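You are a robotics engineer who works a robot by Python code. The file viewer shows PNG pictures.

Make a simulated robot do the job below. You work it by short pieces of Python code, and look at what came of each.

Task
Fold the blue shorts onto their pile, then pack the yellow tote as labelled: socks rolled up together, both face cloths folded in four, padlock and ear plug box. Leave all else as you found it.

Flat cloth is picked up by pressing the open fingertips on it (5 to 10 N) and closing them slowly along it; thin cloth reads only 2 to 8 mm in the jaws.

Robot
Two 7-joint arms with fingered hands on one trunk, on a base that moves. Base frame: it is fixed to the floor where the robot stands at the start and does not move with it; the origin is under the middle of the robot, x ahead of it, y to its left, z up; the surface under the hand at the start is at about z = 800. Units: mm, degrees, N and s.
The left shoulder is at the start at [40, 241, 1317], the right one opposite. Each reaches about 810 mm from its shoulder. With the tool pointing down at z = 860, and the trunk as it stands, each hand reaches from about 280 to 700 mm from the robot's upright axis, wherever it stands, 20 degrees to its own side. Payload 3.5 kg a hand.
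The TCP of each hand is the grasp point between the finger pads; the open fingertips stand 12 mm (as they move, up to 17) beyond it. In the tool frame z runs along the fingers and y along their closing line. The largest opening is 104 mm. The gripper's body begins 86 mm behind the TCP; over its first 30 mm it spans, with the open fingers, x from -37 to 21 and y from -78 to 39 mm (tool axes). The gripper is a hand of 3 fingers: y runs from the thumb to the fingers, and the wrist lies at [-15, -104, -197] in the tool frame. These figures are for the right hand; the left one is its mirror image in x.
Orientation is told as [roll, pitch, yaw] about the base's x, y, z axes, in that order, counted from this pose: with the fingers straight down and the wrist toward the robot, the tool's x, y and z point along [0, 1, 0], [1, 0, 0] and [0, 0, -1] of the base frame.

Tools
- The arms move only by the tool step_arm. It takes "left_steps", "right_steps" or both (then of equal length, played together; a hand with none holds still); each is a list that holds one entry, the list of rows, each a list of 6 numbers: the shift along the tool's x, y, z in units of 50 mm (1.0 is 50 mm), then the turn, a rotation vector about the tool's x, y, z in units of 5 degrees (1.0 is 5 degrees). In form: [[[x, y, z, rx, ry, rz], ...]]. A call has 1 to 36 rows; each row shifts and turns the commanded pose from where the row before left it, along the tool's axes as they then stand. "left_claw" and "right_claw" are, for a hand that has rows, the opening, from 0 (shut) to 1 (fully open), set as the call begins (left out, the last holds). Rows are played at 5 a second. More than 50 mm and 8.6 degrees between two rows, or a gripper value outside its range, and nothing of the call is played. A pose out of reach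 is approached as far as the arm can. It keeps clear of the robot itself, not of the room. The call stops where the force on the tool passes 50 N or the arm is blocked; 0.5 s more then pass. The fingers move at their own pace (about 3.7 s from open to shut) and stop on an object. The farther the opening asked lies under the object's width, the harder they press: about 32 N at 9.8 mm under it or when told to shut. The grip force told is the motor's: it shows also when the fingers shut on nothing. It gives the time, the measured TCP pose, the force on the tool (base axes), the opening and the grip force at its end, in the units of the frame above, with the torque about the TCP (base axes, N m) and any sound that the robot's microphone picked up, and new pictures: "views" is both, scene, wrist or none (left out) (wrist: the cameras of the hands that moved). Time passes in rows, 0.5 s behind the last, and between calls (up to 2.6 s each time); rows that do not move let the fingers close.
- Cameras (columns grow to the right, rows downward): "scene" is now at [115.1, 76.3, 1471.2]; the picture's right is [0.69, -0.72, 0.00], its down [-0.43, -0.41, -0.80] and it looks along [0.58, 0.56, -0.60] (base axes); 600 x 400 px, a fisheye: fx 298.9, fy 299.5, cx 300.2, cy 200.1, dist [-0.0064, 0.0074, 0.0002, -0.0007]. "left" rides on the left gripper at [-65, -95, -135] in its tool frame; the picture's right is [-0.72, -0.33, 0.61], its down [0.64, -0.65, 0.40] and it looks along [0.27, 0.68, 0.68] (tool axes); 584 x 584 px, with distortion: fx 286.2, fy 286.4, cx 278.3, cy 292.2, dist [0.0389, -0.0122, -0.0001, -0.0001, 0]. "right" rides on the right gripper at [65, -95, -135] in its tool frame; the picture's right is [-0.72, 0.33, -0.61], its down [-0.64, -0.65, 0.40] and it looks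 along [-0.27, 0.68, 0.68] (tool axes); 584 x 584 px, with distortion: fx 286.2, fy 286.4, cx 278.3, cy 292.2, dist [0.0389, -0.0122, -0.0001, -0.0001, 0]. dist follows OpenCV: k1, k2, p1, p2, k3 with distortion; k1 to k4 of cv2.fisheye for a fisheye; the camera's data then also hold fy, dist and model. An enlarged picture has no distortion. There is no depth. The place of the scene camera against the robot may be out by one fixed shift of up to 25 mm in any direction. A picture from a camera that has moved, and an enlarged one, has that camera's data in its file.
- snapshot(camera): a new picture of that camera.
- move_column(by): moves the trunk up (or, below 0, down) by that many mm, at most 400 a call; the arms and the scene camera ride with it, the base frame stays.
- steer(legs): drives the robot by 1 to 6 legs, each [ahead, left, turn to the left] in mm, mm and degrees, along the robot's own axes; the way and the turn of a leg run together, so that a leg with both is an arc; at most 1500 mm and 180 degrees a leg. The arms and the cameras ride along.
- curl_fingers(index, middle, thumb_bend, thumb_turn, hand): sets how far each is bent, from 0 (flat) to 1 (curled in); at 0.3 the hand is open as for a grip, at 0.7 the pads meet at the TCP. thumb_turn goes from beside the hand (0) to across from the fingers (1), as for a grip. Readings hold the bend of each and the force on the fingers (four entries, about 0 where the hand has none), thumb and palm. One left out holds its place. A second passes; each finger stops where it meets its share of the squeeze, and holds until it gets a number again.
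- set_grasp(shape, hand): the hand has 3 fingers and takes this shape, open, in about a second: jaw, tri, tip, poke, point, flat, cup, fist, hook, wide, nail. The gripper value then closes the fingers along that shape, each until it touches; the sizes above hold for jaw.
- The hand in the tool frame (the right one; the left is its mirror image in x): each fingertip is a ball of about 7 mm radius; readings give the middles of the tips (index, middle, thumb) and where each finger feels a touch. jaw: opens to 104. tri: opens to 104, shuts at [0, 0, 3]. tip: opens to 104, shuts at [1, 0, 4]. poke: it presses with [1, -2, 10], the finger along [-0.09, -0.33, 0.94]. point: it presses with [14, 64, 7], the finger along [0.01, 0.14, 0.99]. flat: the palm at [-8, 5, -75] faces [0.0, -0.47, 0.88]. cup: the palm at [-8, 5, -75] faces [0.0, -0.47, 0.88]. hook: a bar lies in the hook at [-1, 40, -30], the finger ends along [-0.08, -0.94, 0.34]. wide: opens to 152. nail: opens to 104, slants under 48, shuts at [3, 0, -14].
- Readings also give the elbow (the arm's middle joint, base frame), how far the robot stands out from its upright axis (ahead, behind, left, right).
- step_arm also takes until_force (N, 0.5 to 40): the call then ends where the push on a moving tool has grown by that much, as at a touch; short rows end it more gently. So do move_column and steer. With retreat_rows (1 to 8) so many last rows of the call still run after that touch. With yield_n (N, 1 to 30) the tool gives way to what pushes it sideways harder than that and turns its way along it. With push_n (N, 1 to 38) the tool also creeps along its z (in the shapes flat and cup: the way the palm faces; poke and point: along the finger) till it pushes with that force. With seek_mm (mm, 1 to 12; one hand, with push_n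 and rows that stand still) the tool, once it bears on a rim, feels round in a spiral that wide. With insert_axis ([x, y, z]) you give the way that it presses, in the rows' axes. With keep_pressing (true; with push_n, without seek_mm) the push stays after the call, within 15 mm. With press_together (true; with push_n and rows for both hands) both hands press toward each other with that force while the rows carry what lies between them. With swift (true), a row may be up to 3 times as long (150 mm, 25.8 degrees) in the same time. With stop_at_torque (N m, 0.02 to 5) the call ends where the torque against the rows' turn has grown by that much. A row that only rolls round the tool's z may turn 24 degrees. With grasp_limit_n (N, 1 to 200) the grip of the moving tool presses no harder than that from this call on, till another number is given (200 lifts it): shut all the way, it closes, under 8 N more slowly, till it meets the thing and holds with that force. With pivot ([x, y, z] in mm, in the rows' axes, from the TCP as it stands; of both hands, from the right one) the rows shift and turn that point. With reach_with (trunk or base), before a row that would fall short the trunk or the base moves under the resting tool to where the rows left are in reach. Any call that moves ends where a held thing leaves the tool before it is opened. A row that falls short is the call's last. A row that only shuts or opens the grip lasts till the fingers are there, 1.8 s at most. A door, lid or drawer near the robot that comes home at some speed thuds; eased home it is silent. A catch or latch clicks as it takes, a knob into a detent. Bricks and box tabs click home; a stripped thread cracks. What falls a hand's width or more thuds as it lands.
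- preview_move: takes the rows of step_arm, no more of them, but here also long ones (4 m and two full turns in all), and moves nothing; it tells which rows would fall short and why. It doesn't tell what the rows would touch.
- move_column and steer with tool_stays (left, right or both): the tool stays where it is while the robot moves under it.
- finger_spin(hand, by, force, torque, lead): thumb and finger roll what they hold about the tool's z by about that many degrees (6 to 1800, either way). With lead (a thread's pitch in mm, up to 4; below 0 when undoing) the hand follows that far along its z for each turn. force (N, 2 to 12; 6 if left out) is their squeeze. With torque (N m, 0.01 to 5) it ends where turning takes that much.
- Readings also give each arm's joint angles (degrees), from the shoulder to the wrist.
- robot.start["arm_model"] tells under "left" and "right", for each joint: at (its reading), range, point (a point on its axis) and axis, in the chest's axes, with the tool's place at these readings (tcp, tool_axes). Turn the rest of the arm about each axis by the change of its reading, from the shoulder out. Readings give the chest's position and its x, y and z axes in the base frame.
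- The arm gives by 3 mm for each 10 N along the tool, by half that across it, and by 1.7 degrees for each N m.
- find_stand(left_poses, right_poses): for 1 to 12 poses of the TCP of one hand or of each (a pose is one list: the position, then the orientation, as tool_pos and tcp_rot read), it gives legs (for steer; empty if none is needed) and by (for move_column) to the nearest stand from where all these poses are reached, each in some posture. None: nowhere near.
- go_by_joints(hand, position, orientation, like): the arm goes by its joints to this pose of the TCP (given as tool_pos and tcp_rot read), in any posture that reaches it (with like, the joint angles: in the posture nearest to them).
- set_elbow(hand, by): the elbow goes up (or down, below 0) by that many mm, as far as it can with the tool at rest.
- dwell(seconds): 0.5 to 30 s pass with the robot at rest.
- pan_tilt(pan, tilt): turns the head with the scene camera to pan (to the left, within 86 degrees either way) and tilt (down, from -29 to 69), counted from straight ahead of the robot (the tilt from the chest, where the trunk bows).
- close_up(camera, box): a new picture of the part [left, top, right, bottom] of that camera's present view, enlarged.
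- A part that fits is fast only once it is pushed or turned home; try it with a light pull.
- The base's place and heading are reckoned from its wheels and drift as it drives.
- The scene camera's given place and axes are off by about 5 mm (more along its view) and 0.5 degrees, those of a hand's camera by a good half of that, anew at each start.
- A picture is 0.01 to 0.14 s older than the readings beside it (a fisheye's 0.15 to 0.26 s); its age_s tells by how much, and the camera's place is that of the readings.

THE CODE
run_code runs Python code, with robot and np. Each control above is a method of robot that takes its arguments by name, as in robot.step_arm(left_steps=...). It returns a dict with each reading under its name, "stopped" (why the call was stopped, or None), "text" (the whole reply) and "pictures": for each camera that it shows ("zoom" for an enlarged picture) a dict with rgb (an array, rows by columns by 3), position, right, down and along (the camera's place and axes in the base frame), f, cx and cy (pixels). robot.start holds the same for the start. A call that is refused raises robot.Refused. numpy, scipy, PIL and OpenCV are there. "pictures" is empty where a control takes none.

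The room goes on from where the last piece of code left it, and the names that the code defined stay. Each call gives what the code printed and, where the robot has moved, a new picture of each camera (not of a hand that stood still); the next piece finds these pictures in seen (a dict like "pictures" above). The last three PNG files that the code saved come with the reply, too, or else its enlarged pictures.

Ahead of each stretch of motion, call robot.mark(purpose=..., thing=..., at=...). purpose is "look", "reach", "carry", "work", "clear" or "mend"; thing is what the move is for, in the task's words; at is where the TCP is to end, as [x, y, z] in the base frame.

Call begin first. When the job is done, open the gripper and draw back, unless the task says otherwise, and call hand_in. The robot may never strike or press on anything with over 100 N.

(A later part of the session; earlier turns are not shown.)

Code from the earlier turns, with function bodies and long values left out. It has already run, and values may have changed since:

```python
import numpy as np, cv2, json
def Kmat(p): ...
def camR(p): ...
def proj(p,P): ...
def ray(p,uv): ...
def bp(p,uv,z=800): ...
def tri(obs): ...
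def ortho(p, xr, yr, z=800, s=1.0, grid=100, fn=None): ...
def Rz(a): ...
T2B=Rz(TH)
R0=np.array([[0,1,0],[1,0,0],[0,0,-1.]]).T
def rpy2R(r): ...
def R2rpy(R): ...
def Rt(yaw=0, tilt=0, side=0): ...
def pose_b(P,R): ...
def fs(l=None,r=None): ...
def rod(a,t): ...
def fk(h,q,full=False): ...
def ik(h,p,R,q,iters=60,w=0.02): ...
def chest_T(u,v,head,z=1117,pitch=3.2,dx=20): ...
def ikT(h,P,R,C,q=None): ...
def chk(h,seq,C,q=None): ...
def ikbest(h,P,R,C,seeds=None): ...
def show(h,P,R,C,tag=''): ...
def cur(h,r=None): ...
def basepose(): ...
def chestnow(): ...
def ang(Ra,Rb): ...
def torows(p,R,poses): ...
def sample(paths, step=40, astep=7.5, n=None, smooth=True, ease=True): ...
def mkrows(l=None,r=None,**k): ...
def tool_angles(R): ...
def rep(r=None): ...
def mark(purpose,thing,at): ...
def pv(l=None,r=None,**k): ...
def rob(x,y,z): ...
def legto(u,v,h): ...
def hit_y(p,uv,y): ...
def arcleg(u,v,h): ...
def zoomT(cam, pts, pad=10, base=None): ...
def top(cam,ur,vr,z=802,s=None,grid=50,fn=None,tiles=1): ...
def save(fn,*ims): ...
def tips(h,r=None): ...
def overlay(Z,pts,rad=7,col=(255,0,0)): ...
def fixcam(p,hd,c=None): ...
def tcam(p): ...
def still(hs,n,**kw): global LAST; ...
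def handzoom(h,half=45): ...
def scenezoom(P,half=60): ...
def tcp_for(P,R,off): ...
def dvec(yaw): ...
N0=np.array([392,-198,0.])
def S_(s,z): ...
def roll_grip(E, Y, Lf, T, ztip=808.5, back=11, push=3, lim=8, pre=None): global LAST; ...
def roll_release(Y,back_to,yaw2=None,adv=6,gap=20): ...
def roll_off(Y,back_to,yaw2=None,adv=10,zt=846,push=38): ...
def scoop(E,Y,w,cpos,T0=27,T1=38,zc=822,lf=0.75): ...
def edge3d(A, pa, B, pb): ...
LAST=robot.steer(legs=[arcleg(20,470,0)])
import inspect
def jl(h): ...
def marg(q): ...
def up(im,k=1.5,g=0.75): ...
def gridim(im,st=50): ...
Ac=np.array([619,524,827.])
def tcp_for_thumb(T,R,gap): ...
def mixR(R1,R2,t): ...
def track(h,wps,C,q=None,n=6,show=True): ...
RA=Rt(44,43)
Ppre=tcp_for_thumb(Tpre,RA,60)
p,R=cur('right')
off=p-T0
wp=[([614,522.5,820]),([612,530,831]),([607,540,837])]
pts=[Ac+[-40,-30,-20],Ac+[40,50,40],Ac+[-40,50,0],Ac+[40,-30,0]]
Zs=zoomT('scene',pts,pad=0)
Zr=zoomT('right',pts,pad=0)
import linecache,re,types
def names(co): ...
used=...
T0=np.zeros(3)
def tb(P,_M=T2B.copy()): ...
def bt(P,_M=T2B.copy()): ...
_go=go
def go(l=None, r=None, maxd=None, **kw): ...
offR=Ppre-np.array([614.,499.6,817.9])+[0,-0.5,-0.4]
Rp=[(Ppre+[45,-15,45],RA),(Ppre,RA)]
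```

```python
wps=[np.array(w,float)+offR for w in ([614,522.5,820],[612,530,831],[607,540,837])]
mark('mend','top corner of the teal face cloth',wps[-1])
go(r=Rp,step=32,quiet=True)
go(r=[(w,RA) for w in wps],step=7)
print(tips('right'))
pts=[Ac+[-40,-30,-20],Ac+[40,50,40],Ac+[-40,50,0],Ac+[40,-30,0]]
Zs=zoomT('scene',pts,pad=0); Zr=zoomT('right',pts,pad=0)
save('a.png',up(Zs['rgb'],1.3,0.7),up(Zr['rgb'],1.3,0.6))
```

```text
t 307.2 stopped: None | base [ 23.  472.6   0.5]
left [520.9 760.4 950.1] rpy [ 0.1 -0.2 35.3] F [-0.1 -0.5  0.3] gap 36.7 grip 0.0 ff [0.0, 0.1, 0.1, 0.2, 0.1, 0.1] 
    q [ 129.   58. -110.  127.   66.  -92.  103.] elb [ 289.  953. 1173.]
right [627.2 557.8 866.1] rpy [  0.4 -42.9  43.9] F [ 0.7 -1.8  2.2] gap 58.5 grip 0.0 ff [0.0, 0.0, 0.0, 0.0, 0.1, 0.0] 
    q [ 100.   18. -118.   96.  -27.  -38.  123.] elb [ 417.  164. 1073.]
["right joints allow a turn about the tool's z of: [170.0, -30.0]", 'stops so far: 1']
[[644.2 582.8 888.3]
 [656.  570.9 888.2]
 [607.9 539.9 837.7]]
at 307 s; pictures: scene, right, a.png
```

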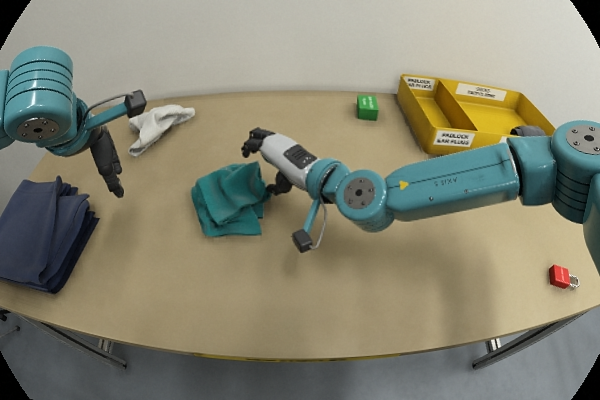

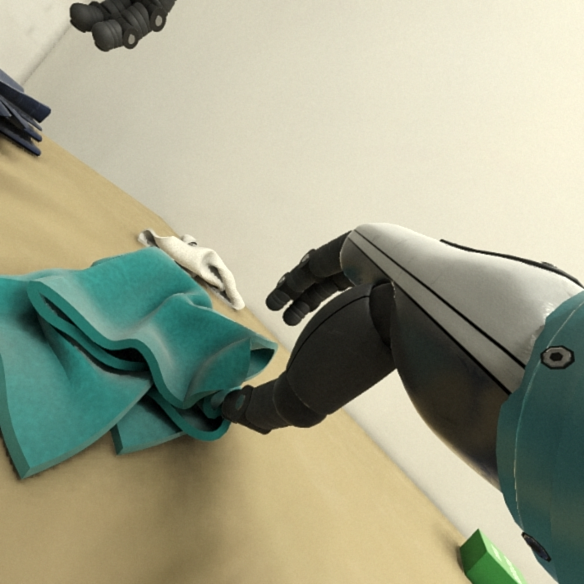

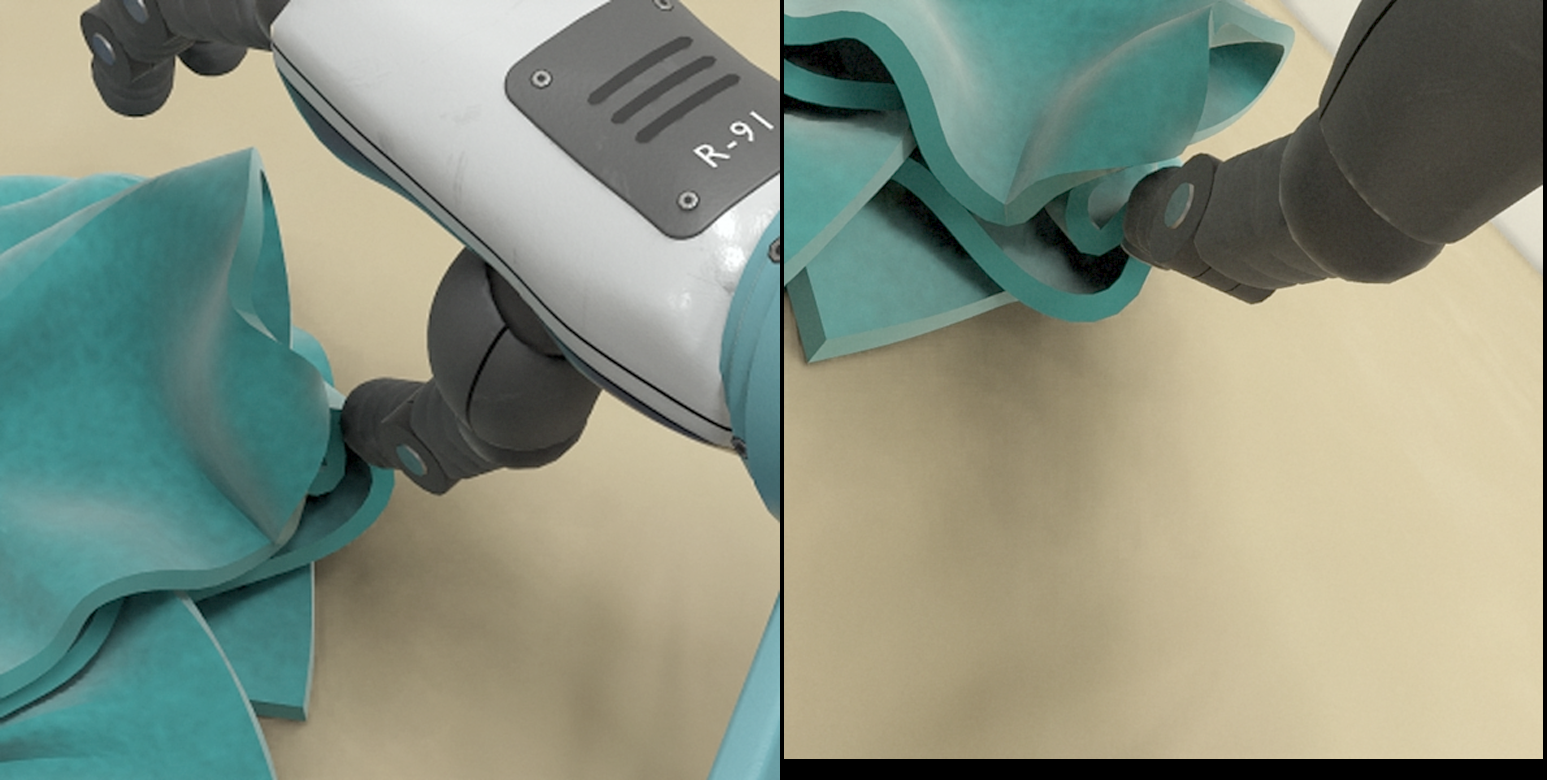

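```python
Th=tips('right')[2]
pts=[Th+[-22,-5,-15],Th+[25,35,25],Th+[-22,35,0],Th+[25,-5,0]]
Zs=zoomT('scene',pts,pad=0); Zr=zoomT('right',pts,pad=0)
save('a.png',up(gridim(Zs['rgb']),1.5,0.6),up(gridim(Zr['rgb']),1.5,0.5))
```

```text
at 307 s; pictures: a.png
```

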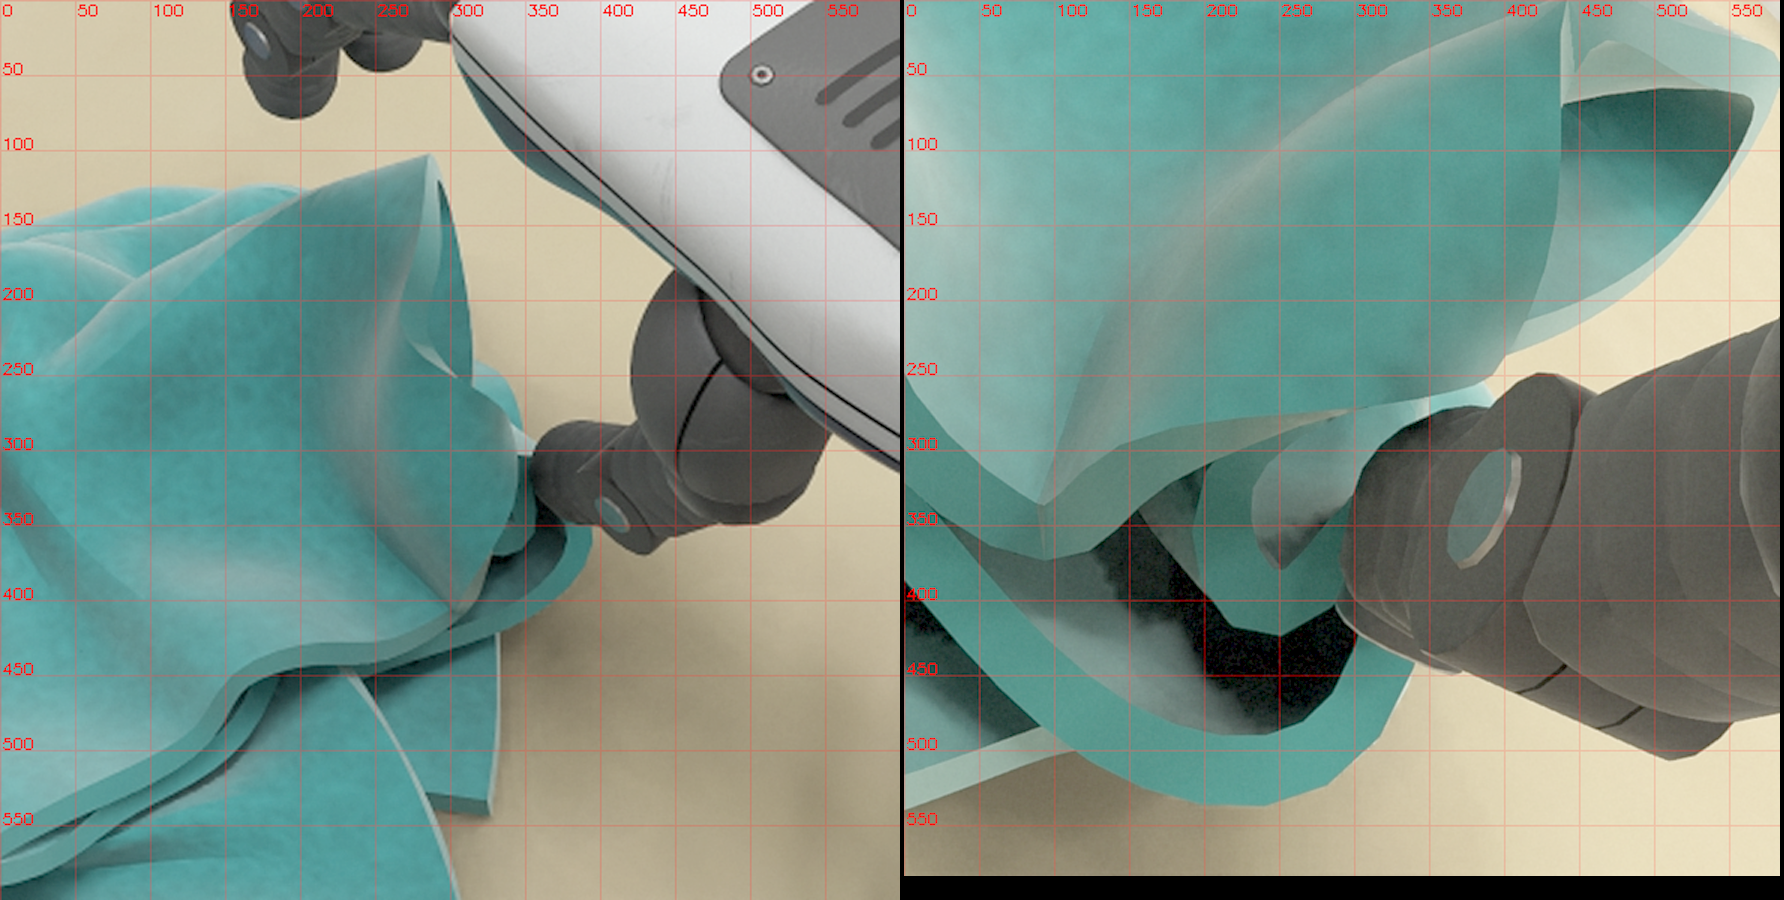

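```python
for n,a,b in [('AD kink',(303,404),(92,335)),('AB apex',(266,222),(438,2)),('AB low',(343,290),(392,250)),('farfold',(287,102),(580,45)),('small loop',(340,368),(250,422)),('AB mid',(314,258),(437,130))]:
    print(n,tri([(Zs,a),(Zr,b)]))
print(tips('right'),proj(Zs,tips('right')[2]),proj(Zr,tips('right')[2]))
```

```text
AD kink (array([586.9, 555.6, 828.8]), [1.3, 1.3])
AB apex (array([607.2, 562.1, 868.4]), [1.4, 1.4])
AB low (array([604.8, 546.2, 849. ]), [1.4, 1.4])
farfold (array([647.8, 562.3, 868.9]), [2.1, 2.1])
small loop (array([602.1, 546.6, 826.9]), [1.1, 1.1])
AB mid (array([604.2, 551.4, 860.2]), [1.0, 1.0])
[[644.2 582.8 888.3]
 [656.  570.9 888.2]
 [607.9 539.9 837.7]] [[369.9 316.7]] [[382.  387.7]]
at 307 s; pictures: none, as the robot has not moved
```

```python
Pg=np.array([616,569,861.])
mark('reach','top corner of the teal face cloth',Pg)
go(r=[(Pg,RA)],rc=0.0,n=9,hold=4,grasp_limit_n=28)
pts=[Pg+[-35,-25,-35],Pg+[35,35,25],Pg+[-35,35,0],Pg+[35,-25,0]]
Zs=zoomT('scene',pts,pad=0); Zr=zoomT('right',pts,pad=0)
save('a.png',up(Zs['rgb'],1.3,0.6),up(Zr['rgb'],1.3,0.55))
```

```text
t 310.2 stopped: None | base [ 22.9 472.6   0.5]
left [520.9 760.4 950. ] rpy [ 0.1 -0.2 35.3] F [-0.2 -0.4  0.4] gap 36.7 grip 0.0 ff [0.1, 0.0, 0.0, 0.0, 0.0, 0.1] 
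    q [ 129.   58. -110.  127.   66.  -92.  103.] elb [ 289.  953. 1173.]
right [615.6 569.5 861.1] rpy [ -0.1 -43.3  44.2] F [ 0.6 -1.4  2.5] gap 0.0 grip 28.0 ff [0.0, 0.0, 0.0, 0.1, 0.0, 0.1] 
    q [  99.   16. -118.   97.  -26.  -41.  122.] elb [ 418.  172. 1066.]
['left_mean force: [0.14, -0.34, 0.37]', 'right_mean force: [1.15, -1.2, 2.67]', "right joints allow a turn about the tool's z of: [170.0, -40.0]", 'stops so far: 1']
at 310 s; pictures: scene, right, a.png
```

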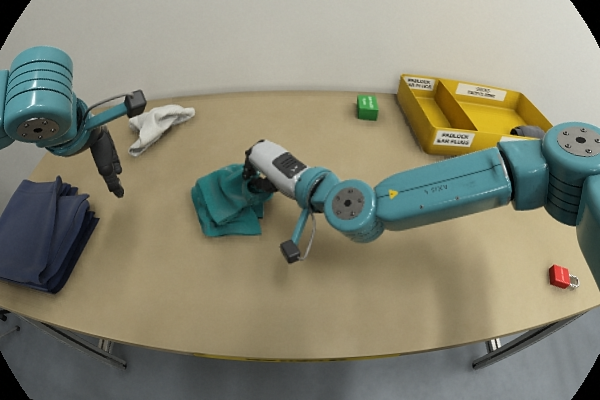

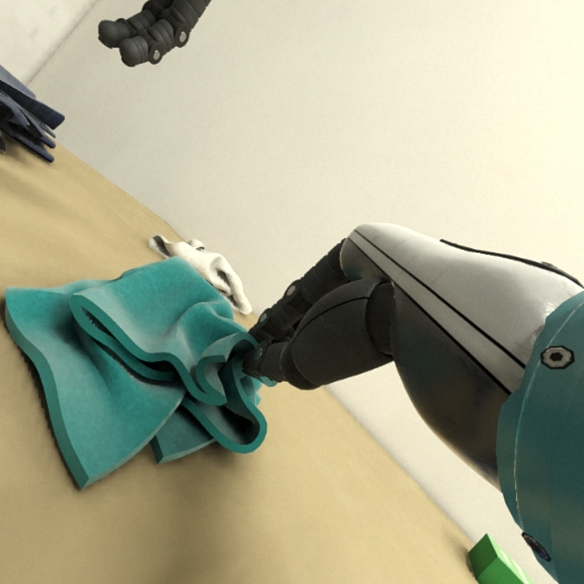

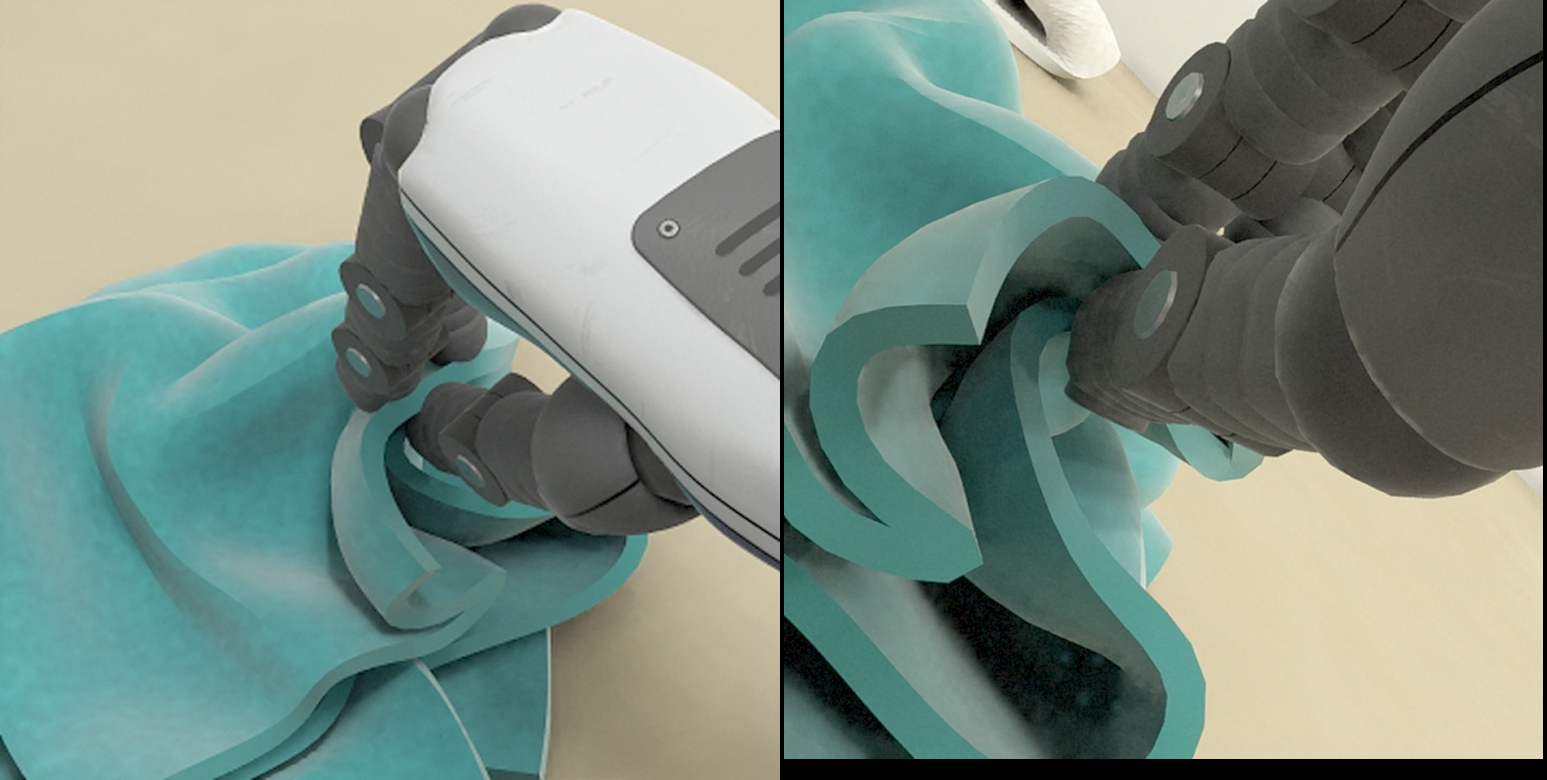

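```python
p_,R_=cur('right')
pts=[p_+R_@np.array(d_) for d_ in ([0,18,5],[0,-18,5],[22,0,5],[-22,0,5])]
Zs=zoomT('scene',pts,pad=0); Zr=zoomT('right',pts,pad=0)
save('a.png',up(Zs['rgb'],1.3,0.5),up(Zr['rgb'],1.3,0.45))
print(LAST['right_fingertips'],LAST['right_bend'],[k for k in LAST if 'touch' in k])
```

```text
[[5.9, 3.4, 3.6], [-9.2, 4.8, 4.9], [0.1, -10.8, 3.8]] [0.7, 0.7, 0.7, 1.0] []
at 310 s; pictures: a.png
```

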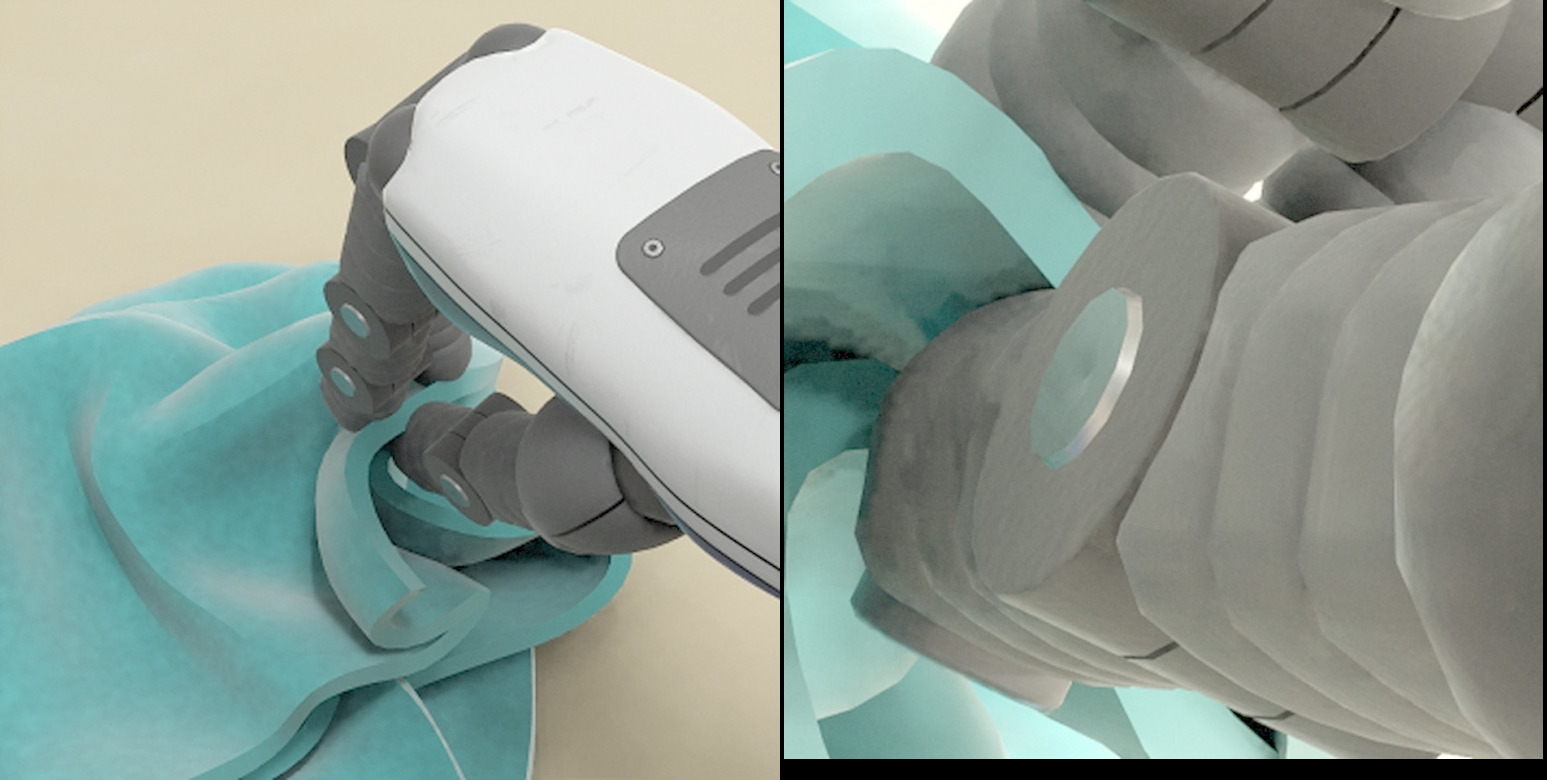

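```python
P1=np.array([628,520,888.]); P2=np.array([645,450,872.])
mark('mend','top layer of the teal face cloth',P2)
go(r=[(P1,Rt(42,38)),(P2,Rt(38,28))],step=14,astep=3)
pts=[[520,420,800],[700,420,800],[520,680,800],[700,680,850]]
Zs=zoomT('scene',pts,pad=0)
save('a.png',up(Zs['rgb'],1.3,0.7),up(handzoom('right',70),1.3,0.6))
```

```text
t 312.9 stopped: None | base [ 22.9 472.6   0.5]
left [520.9 760.4 949.9] rpy [ 0.1 -0.2 35.3] F [-0.  -0.3  0.7] gap 36.7 grip 0.1 ff [0.0, 0.1, 0.0, 0.1, 0.1, 0.1] 
    q [ 129.   58. -111.  127.   66.  -92.  103.] elb [ 289.  953. 1173.]
right [645.3 449.3 872. ] rpy [ -0.1 -28.   37.7] F [-0.3  0.1  1.4] gap 0.0 grip 28.2 ff [0.0, 0.0, 0.0, 0.0, 0.0, 0.0] 
    q [ 117.   26. -129.  102.   -4.  -29.  117.] elb [ 399.  119. 1152.]
["right joints allow a turn about the tool's z of: [160.0, -320.0]", 'stops so far: 1']
at 313 s; pictures: scene, right, a.png
```

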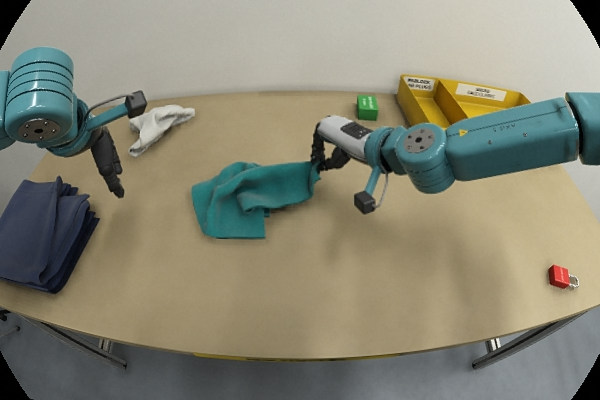

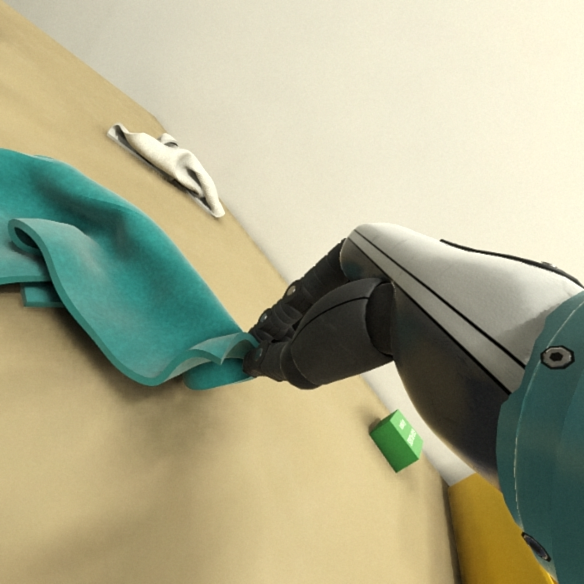

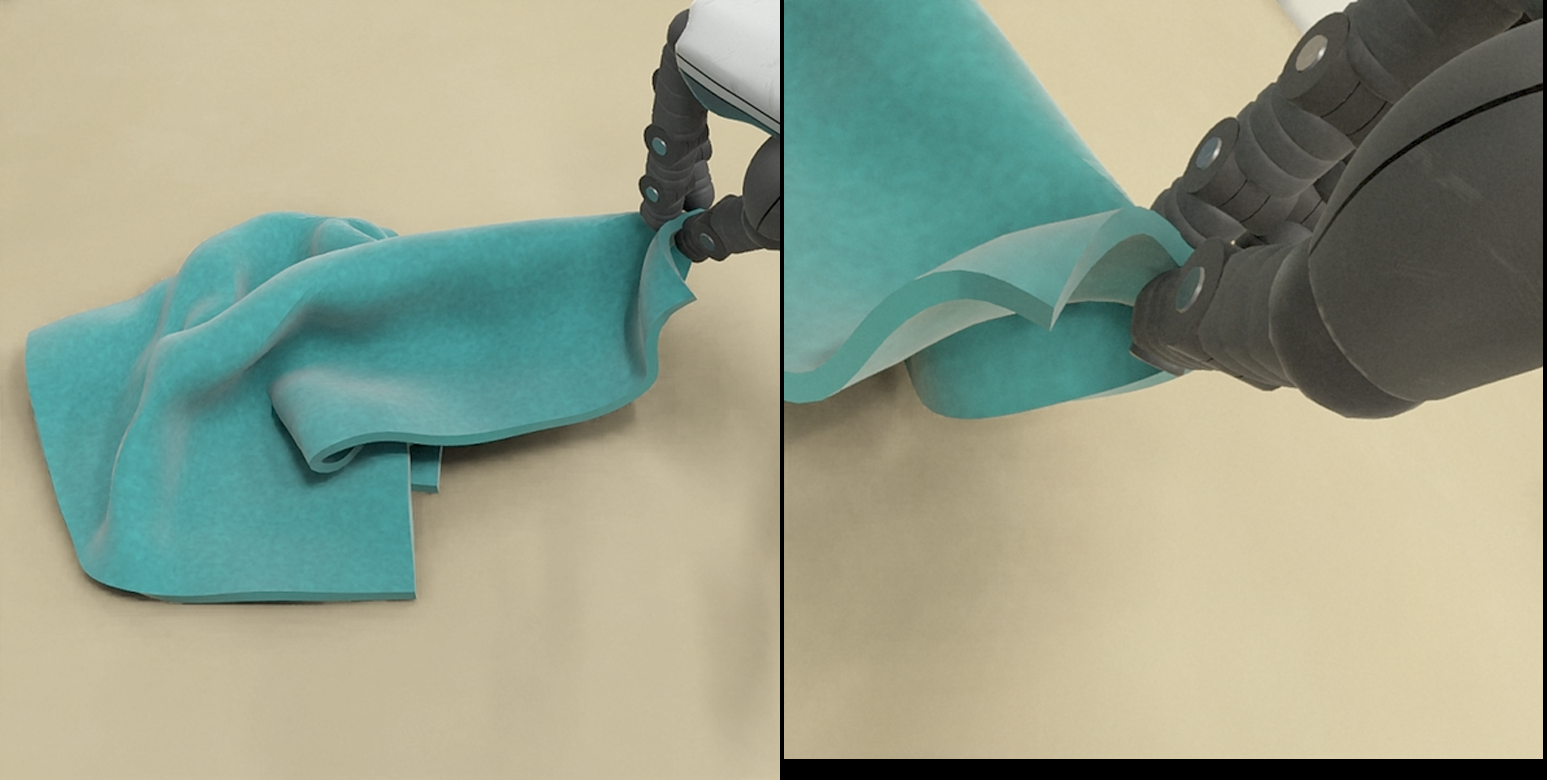

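```python
t1=top('scene',(490,700),(420,700),z=805,s=3.2,grid=25)
save('a.png',t1)
print(LAST['right_fingertips'])
C=chestnow()
for yw in (40,55):
    track('left',[([552,566,860],Rt(yw)),([552,566,812],Rt(yw)),([520,600,1110],Rt(-30,15))],C)
track('right',[([520,350,1110],Rt(25,20,15))],C)
```

```text
[[5.9, 3.4, 3.6], [-9.9, 3.2, 5.4], [0.1, -10.8, 3.8]]
left [552 566 860] err 0 0 [ 113.   16. -109.  105.   66.  -95.  129.] elb [ 414.  773. 1142.] wr [ 462.  511. 1057.]
left [552 566 812] err 0 0 [ 106.   16. -111.  103.   59.  -93.  131.] elb [ 418.  769. 1106.] wr [ 462.  511. 1009.]
left [ 520  600 1110] err 0 0 [134.  54. -89. 123.  84. -63.  48.] elb [ 291.  940. 1206.] wr [ 396.  689. 1274.]
left [552 566 860] err 0 0 [ 114.   11. -111.   98.   74.  -99.  140.] elb [ 418.  747. 1147.] wr [ 480.  489. 1057.]
left [552 566 812] err 0 0 [ 108.   10. -113.   95.   69.  -96.  142.] elb [ 421.  742. 1114.] wr [ 480.  489. 1009.]
left [ 520  600 1110] err 0 0 [137.  54. -93. 123.  84. -61.  48.] elb [ 287.  940. 1213.] wr [ 396.  689. 1274.]
right [ 520  350 1110] err 0 0 [ 163.   55. -129.  126.   92.  -32.   55.] elb [ 233.   -2. 1259.] wr [ 401.  222. 1250.]
at 314 s; pictures: a.png
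```

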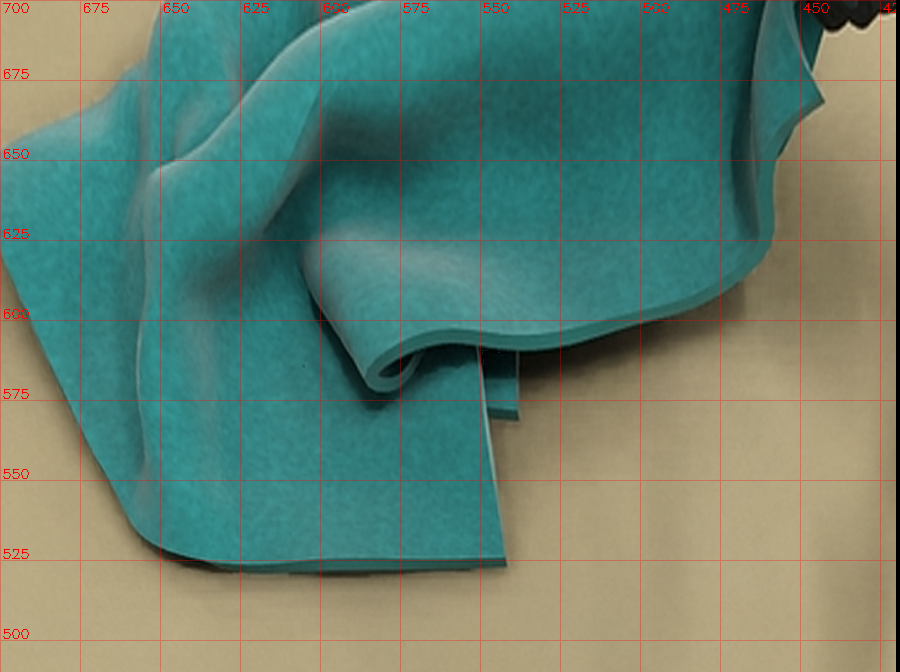

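```python
def bodypts(h,P,R):
    sx=1 if h=='right' else -1
    L=[([0,0,0],15),([0,-20,-60],45),([-8*sx,-45,-110],50),([-15*sx,-104,-197],62),([65*sx,-95,-135],30),([30*sx,-95,-160],20)]
    return [(np.array(P,float)+R@np.array(a,float),r_) for a,r_ in L]
def handgap(PL,RL,PR,RR):
    return min(np.linalg.norm(a-b)-ra-rb for a,ra in bodypts('left',PL,RL) for b,rb in bodypts('right',PR,RR))
def lowest(h,P,R): return min(a[2]-r_ for a,r_ in bodypts(h,P,R)[2:])
C=chestnow()
for PR_,RR_ in [([680,425,905],Rt(30,22,22)),([680,425,905],Rt(25,15,28)),([680,425,905],Rt(35,28,10))]:
    print(handgap([543,570,812],Rt(55),PR_,RR_),lowest('right',PR_,RR_))
    track('right',[(PR_,RR_),([560,360,1100],Rt(15,15,25)),([480,345,1100],Rt(15,15,25))],C)
```

```text
52.03502966775672 929.9277588330738
right [680 425 905] err 0 0 [ 117.   30. -127.   85.   14.    2.  114.] elb [ 392.  102. 1151.] wr [ 583.  267. 1030.]
right [ 560  360 1100] err 78 11 [ 170.   30. -147.  118.   -3.    6.  172.] elb [ 249.   95. 1339.] wr [ 440.  271. 1235.]
right [ 480  345 1100] err 129 24 [ 170.   38. -147.  137.   -4.    5.  172.] elb [ 241.   59. 1319.] wr [ 375.  263. 1183.]
61.5748736766821 933.5401524650034
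right [680 425 905] err 0 0 [ 122.   25. -136.   81.   26.    8.  118.] elb [ 396.  125. 1175.] wr [ 594.  268. 1039.]
right [ 560  360 1100] err 77 11 [ 170.   30. -147.  118.   -4.    6.  172.] elb [ 249.   94. 1339.] wr [ 440.  271. 1235.]
right [ 480  345 1100] err 129 24 [ 170.   38. -147.  137.   -4.    5.  172.] elb [ 241.   59. 1319.] wr [ 375.  263. 1183.]
33.47313435347161 928.2959015954352
right [680 425 905] err 0 0 [ 115.   33. -122.   92.    6.  -10.  108.] elb [ 388.   91. 1140.] wr [ 559.  280. 1025.]
right [ 560  360 1100] err 0 0 [ 165.   44. -140.  117.  101.  -20.   60.] elb [ 249.   36. 1294.] wr [ 445.  229. 1239.]
right [ 480  345 1100] err 0 0 [ 157.   64. -118.  134.   87.  -42.   70.] elb [ 225.  -28. 1218.] wr [ 365.  214. 1239.]
at 314 s; pictures: none, as the robot has not moved
```

```python
for PR_,RR_ in [([680,405,890],Rt(25,30)),([675,405,895],Rt(20,28)),([690,410,895],Rt(28,30))]:
    print([round(handgap([543,570,z_],Rt(y_),PR_,RR_)) for y_ in (45,55) for z_ in (812,860)],lowest('right',PR_,RR_))
    track('right',[(PR_,RR_),([560,360,1100],Rt(15,20)),([480,345,1100],Rt(15,20))],C)
```

```text
[-2, 7, 1, 10] 912.7627944162882
right [680 405 890] err 0 0 [ 112.   32. -121.  102.    7.  -38.  104.] elb [ 390.   93. 1131.] wr [ 515.  311. 1009.]
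right [ 560  360 1100] err 0 0 [ 146.   44. -108.  123.   68.  -61.   76.] elb [ 300.   42. 1256.] wr [ 404.  303. 1250.]
right [ 480  345 1100] err 0 0 [144.  52. -95. 139.  72. -74.  80.] elb [ 282.   11. 1234.] wr [ 324.  288. 1250.]
[-12, -11, -7, -6] 920.9980148891169
right [675 405 895] err 0 0 [ 115.   30. -121.  104.   14.  -45.  103.] elb [ 393.  103. 1142.] wr [ 507.  328. 1020.]
right [ 560  360 1100] err 0 0 [ 145.   44. -106.  123.   68.  -62.   75.] elb [ 303.   41. 1252.] wr [ 404.  303. 1250.]
right [ 480  345 1100] err 0 0 [143.  52. -94. 139.  71. -75.  79.] elb [ 283.   11. 1232.] wr [ 324.  288. 1250.]
[3, 7, 2, 7] 917.7627944162882
right [690 410 895] err 0 0 [ 113.   31. -121.   98.    8.  -32.  103.] elb [ 392.   97. 1135.] wr [ 530.  308. 1014.]
right [ 560  360 1100] err 0 0 [ 148.   44. -110.  123.   69.  -60.   76.] elb [ 297.   44. 1262.] wr [ 404.  303. 1250.]
right [ 480  345 1100] err 0 0 [145.  52. -96. 139.  72. -73.  80.] elb [ 280.   11. 1237.] wr [ 324.  288. 1250.]
at 314 s; pictures: none, as the robot has not moved
```

```python
PR_,RR_=np.array([685,400,890.]),Rt(32,30)
print([round(handgap([545,570,z_],Rt(y_),PR_,RR_)) for y_ in (20,30,40) for z_ in (812,870)])
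PLh=np.array([540,585,872.])
print(handgap(PLh,Rt(28),PR_,RR_))
o=pv(l=[(PLh,Rt(28))],r=[(PR_,RR_)],step=22)
if 'short' not in o['text']:
    mark('reach','front corner of the teal face cloth',PLh)
    go(l=[(PLh,Rt(28))],r=[(PR_,RR_)],step=22)
    print(LAST['right_fingertips'])
    save('a.png',top('left',(490,640),(490,660),z=805,s=4.5,grid=25),handzoom('right',70))
```

```text
[51, 60, 36, 45, 25, 36]
63.002630954384486
11 rows: every row is in reach
left fingertips at the last pose, as now bent (base frame): [[292.0, 765.0, 868.0], [279.0, 775.0, 868.0], [254.0, 727.0, 869.0]]
right fingertips at the last pose, as now bent (base frame): [[474.0, 642.0, 887.0], [487.0, 633.0, 887.0], [471.0, 629.0, 880.0]]
t 316.6 stopped: None | base [ 22.9 472.6   0.5]
left [539.8 584.6 872. ] rpy [ 0.   0.  28.1] F [-0.3  0.   0.5] gap 36.7 grip 0.1 ff [0.0, 0.0, 0.1, 0.1, 0.1, 0.1] 
    q [ 115.   24. -110.  115.   61.  -90.  121.] elb [ 401.  813. 1152.]
right [684.3 401.2 889.5] rpy [ -0.  -29.9  32.4] F [ 0.1 -0.1  1.5] gap 0.0 grip 28.1 ff [0.1, 0.0, 0.0, 0.1, 0.0, 0.0] 
    q [ 117.   31. -129.   98.   -3.  -26.  116.] elb [ 388.   95. 1151.]
["left joints allow a turn about the tool's z of: [80.0, -100.0]", "right joints allow a turn about the tool's z of: [180.0, -130.0]", 'stops so far: 1']
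[[5.9, 3.4, 3.6], [-9.9, 3.2, 5.4], [0.1, -10.8, 3.8]]
at 317 s; pictures: scene, right, left, a.png
```

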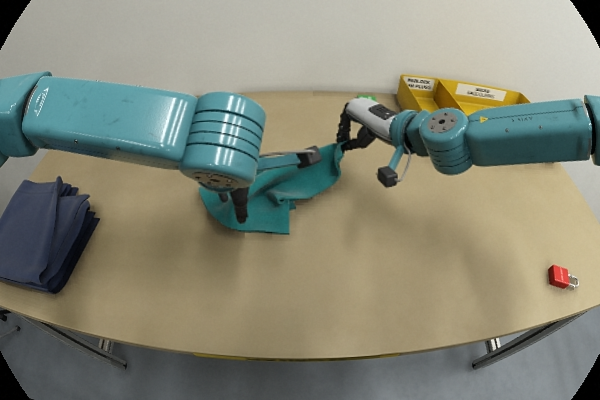

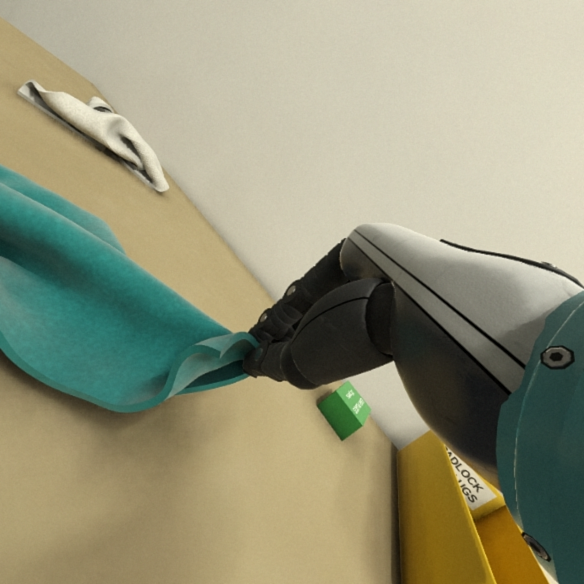

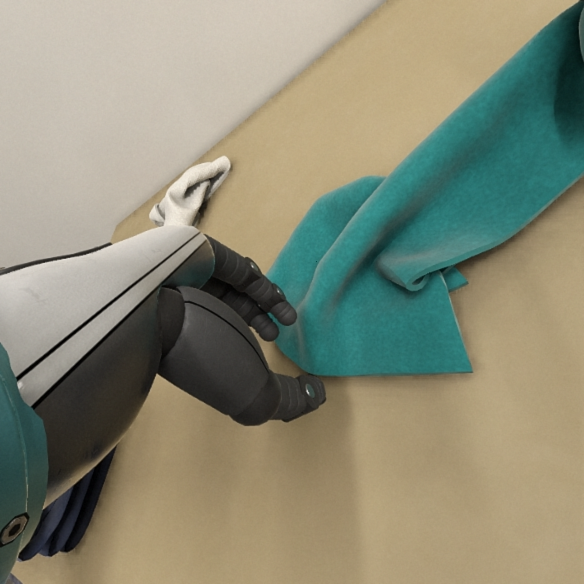

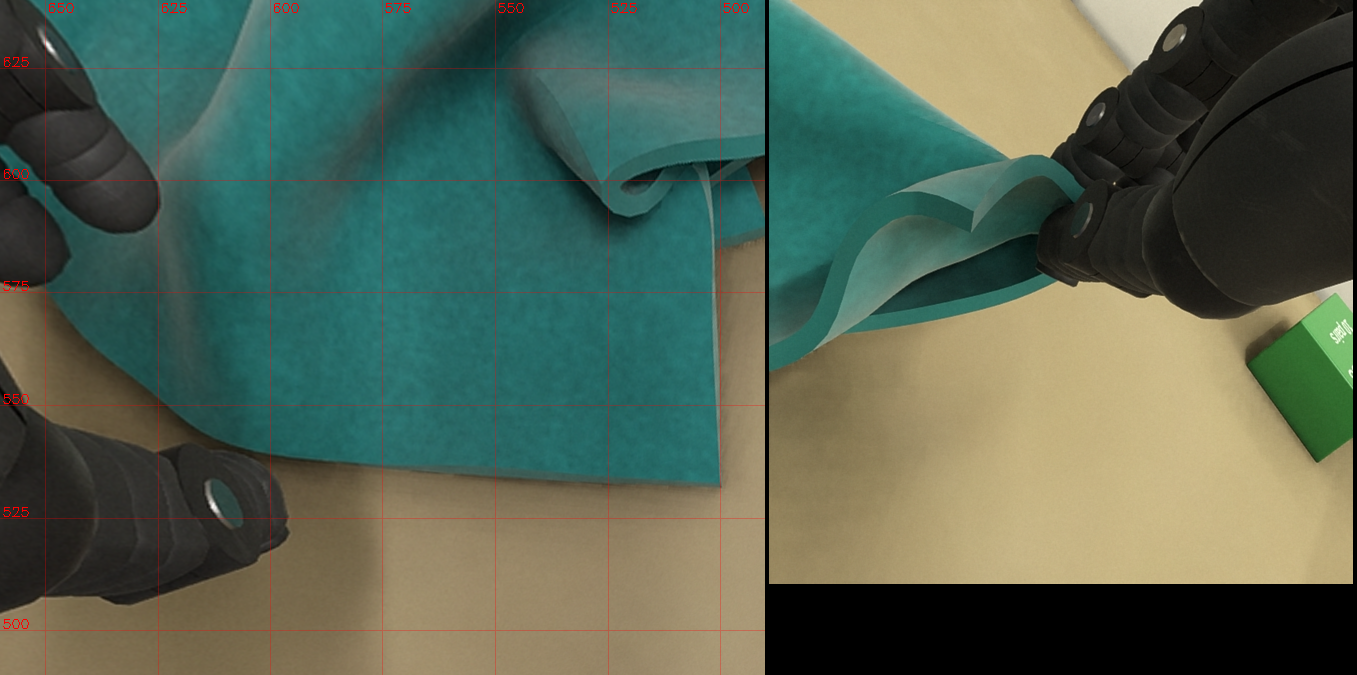

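```python
pr,Rr=cur('right')
def pinchpose(thumb,yw,gap,z=812): return np.r_[np.array(thumb)+dvec(yw)[:2]*(gap/2+7.5),z]
for yw in (15,22,28):
    Pp=pinchpose([537,518],yw,30); print(yw,Pp,handgap(Pp,Rt(yw),pr,Rr),handgap(Pp,Rt(yw),pr,Rt(38,30)))
Pp=pinchpose([537,519],24,30,822)
o=pv(l=[(Pp+[0,10,25],Rt(24)),(Pp,Rt(24))],step=20)
```

```text
15 [558.7 523.8 812. ] 13.271413077329314 28.126386233709795
22 [557.9 526.4 812. ] 3.122928816950619 18.312090048228754
28 [556.9 528.6 812. ] -4.264636031336288 11.205712510159927
5 rows: every row is in reach
left fingertips at the last pose, as now bent (base frame): [[331.0, 718.0, 818.0], [319.0, 729.0, 818.0], [290.0, 683.0, 819.0]]
at 317 s; pictures: scene
```

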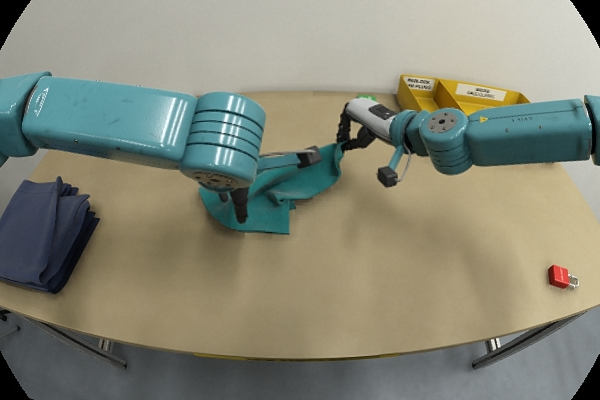

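```python
Pp=pinchpose([537.5,527],21,37,822)
mark('reach','front corner of the teal face cloth',Pp-[0,0,8])
go(l=[(Pp+[-2,8,22],Rt(22)),(Pp,Rt(21))],step=20,quiet=True)
still(['left'],6,push_n=6); rep()
still(['left'],10,push_n=6,left_claw=0.0,grasp_limit_n=22); rep()
print(LAST['left_fingertips'],LAST['right_fingertips'])
save('a.png',up(handzoom('left',55),1.3,0.6),up(scenezoom(cur('left')[0],60),1.3,0.7))
```

```text
t 319.6 stopped: None | base [ 22.9 472.6   0.5]
left [561.8 535.8 814.5] rpy [-0.4 -0.2 20.8] F [-0.3  0.6  5.5] gap 36.9 grip 0.1 ff [0.1, 0.0, 0.1, 0.1, 0.0, 0.0] 
    q [ 107.   16. -112.  104.   53.  -83.  117.] elb [ 417.  772. 1111.]
right [683.9 400.9 889.7] rpy [ -0.  -29.9  32.4] F [0.  0.  1.8] gap 0.0 grip 28.0 ff [0.0, 0.0, 0.0, 0.1, 0.1, 0.0] 
    q [ 117.   31. -129.   98.   -3.  -26.  116.] elb [ 388.   95. 1151.]
['left_mean force: [0.07, -0.1, 1.41]', 'right_mean force: [0.0, -0.05, 1.83]', "left joints allow a turn about the tool's z of: [70.0, -100.0]", 'stops so far: 1']
t 323.8 stopped: None | base [ 22.9 472.6   0.5]
left [561.6 535.6 814.6] rpy [-0.4 -0.1 20.8] F [-0.8  0.6  6. ] gap 0.0 grip 21.5 ff [0.0, 0.0, 0.0, 0.1, 0.0, 0.0] 
    q [ 107.   16. -112.  104.   53.  -84.  117.] elb [ 417.  772. 1111.]
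right [684.6 400.9 889.9] rpy [ -0.  -29.9  32.4] F [-0.5  0.1  1.4] gap 0.0 grip 27.9 ff [0.0, 0.0, 0.1, 0.0, 0.0, 0.0] 
    q [ 117.   31. -129.   98.   -3.  -26.  116.] elb [ 388.   95. 1151.]
['left_mean force: [-0.52, -0.01, 5.85]', 'right_mean force: [-0.31, -0.16, 1.55]', "left joints allow a turn about the tool's z of: [70.0, -100.0]", 'stops so far: 1']
[[-7.4, 4.3, 4.0], [9.5, 3.8, 4.1], [-0.3, -10.9, 2.4]] [[5.9, 3.4, 3.6], [-9.9, 3.2, 5.4], [-0.1, -9.9, 4.7]]
at 324 s; pictures: scene, left, a.png
```

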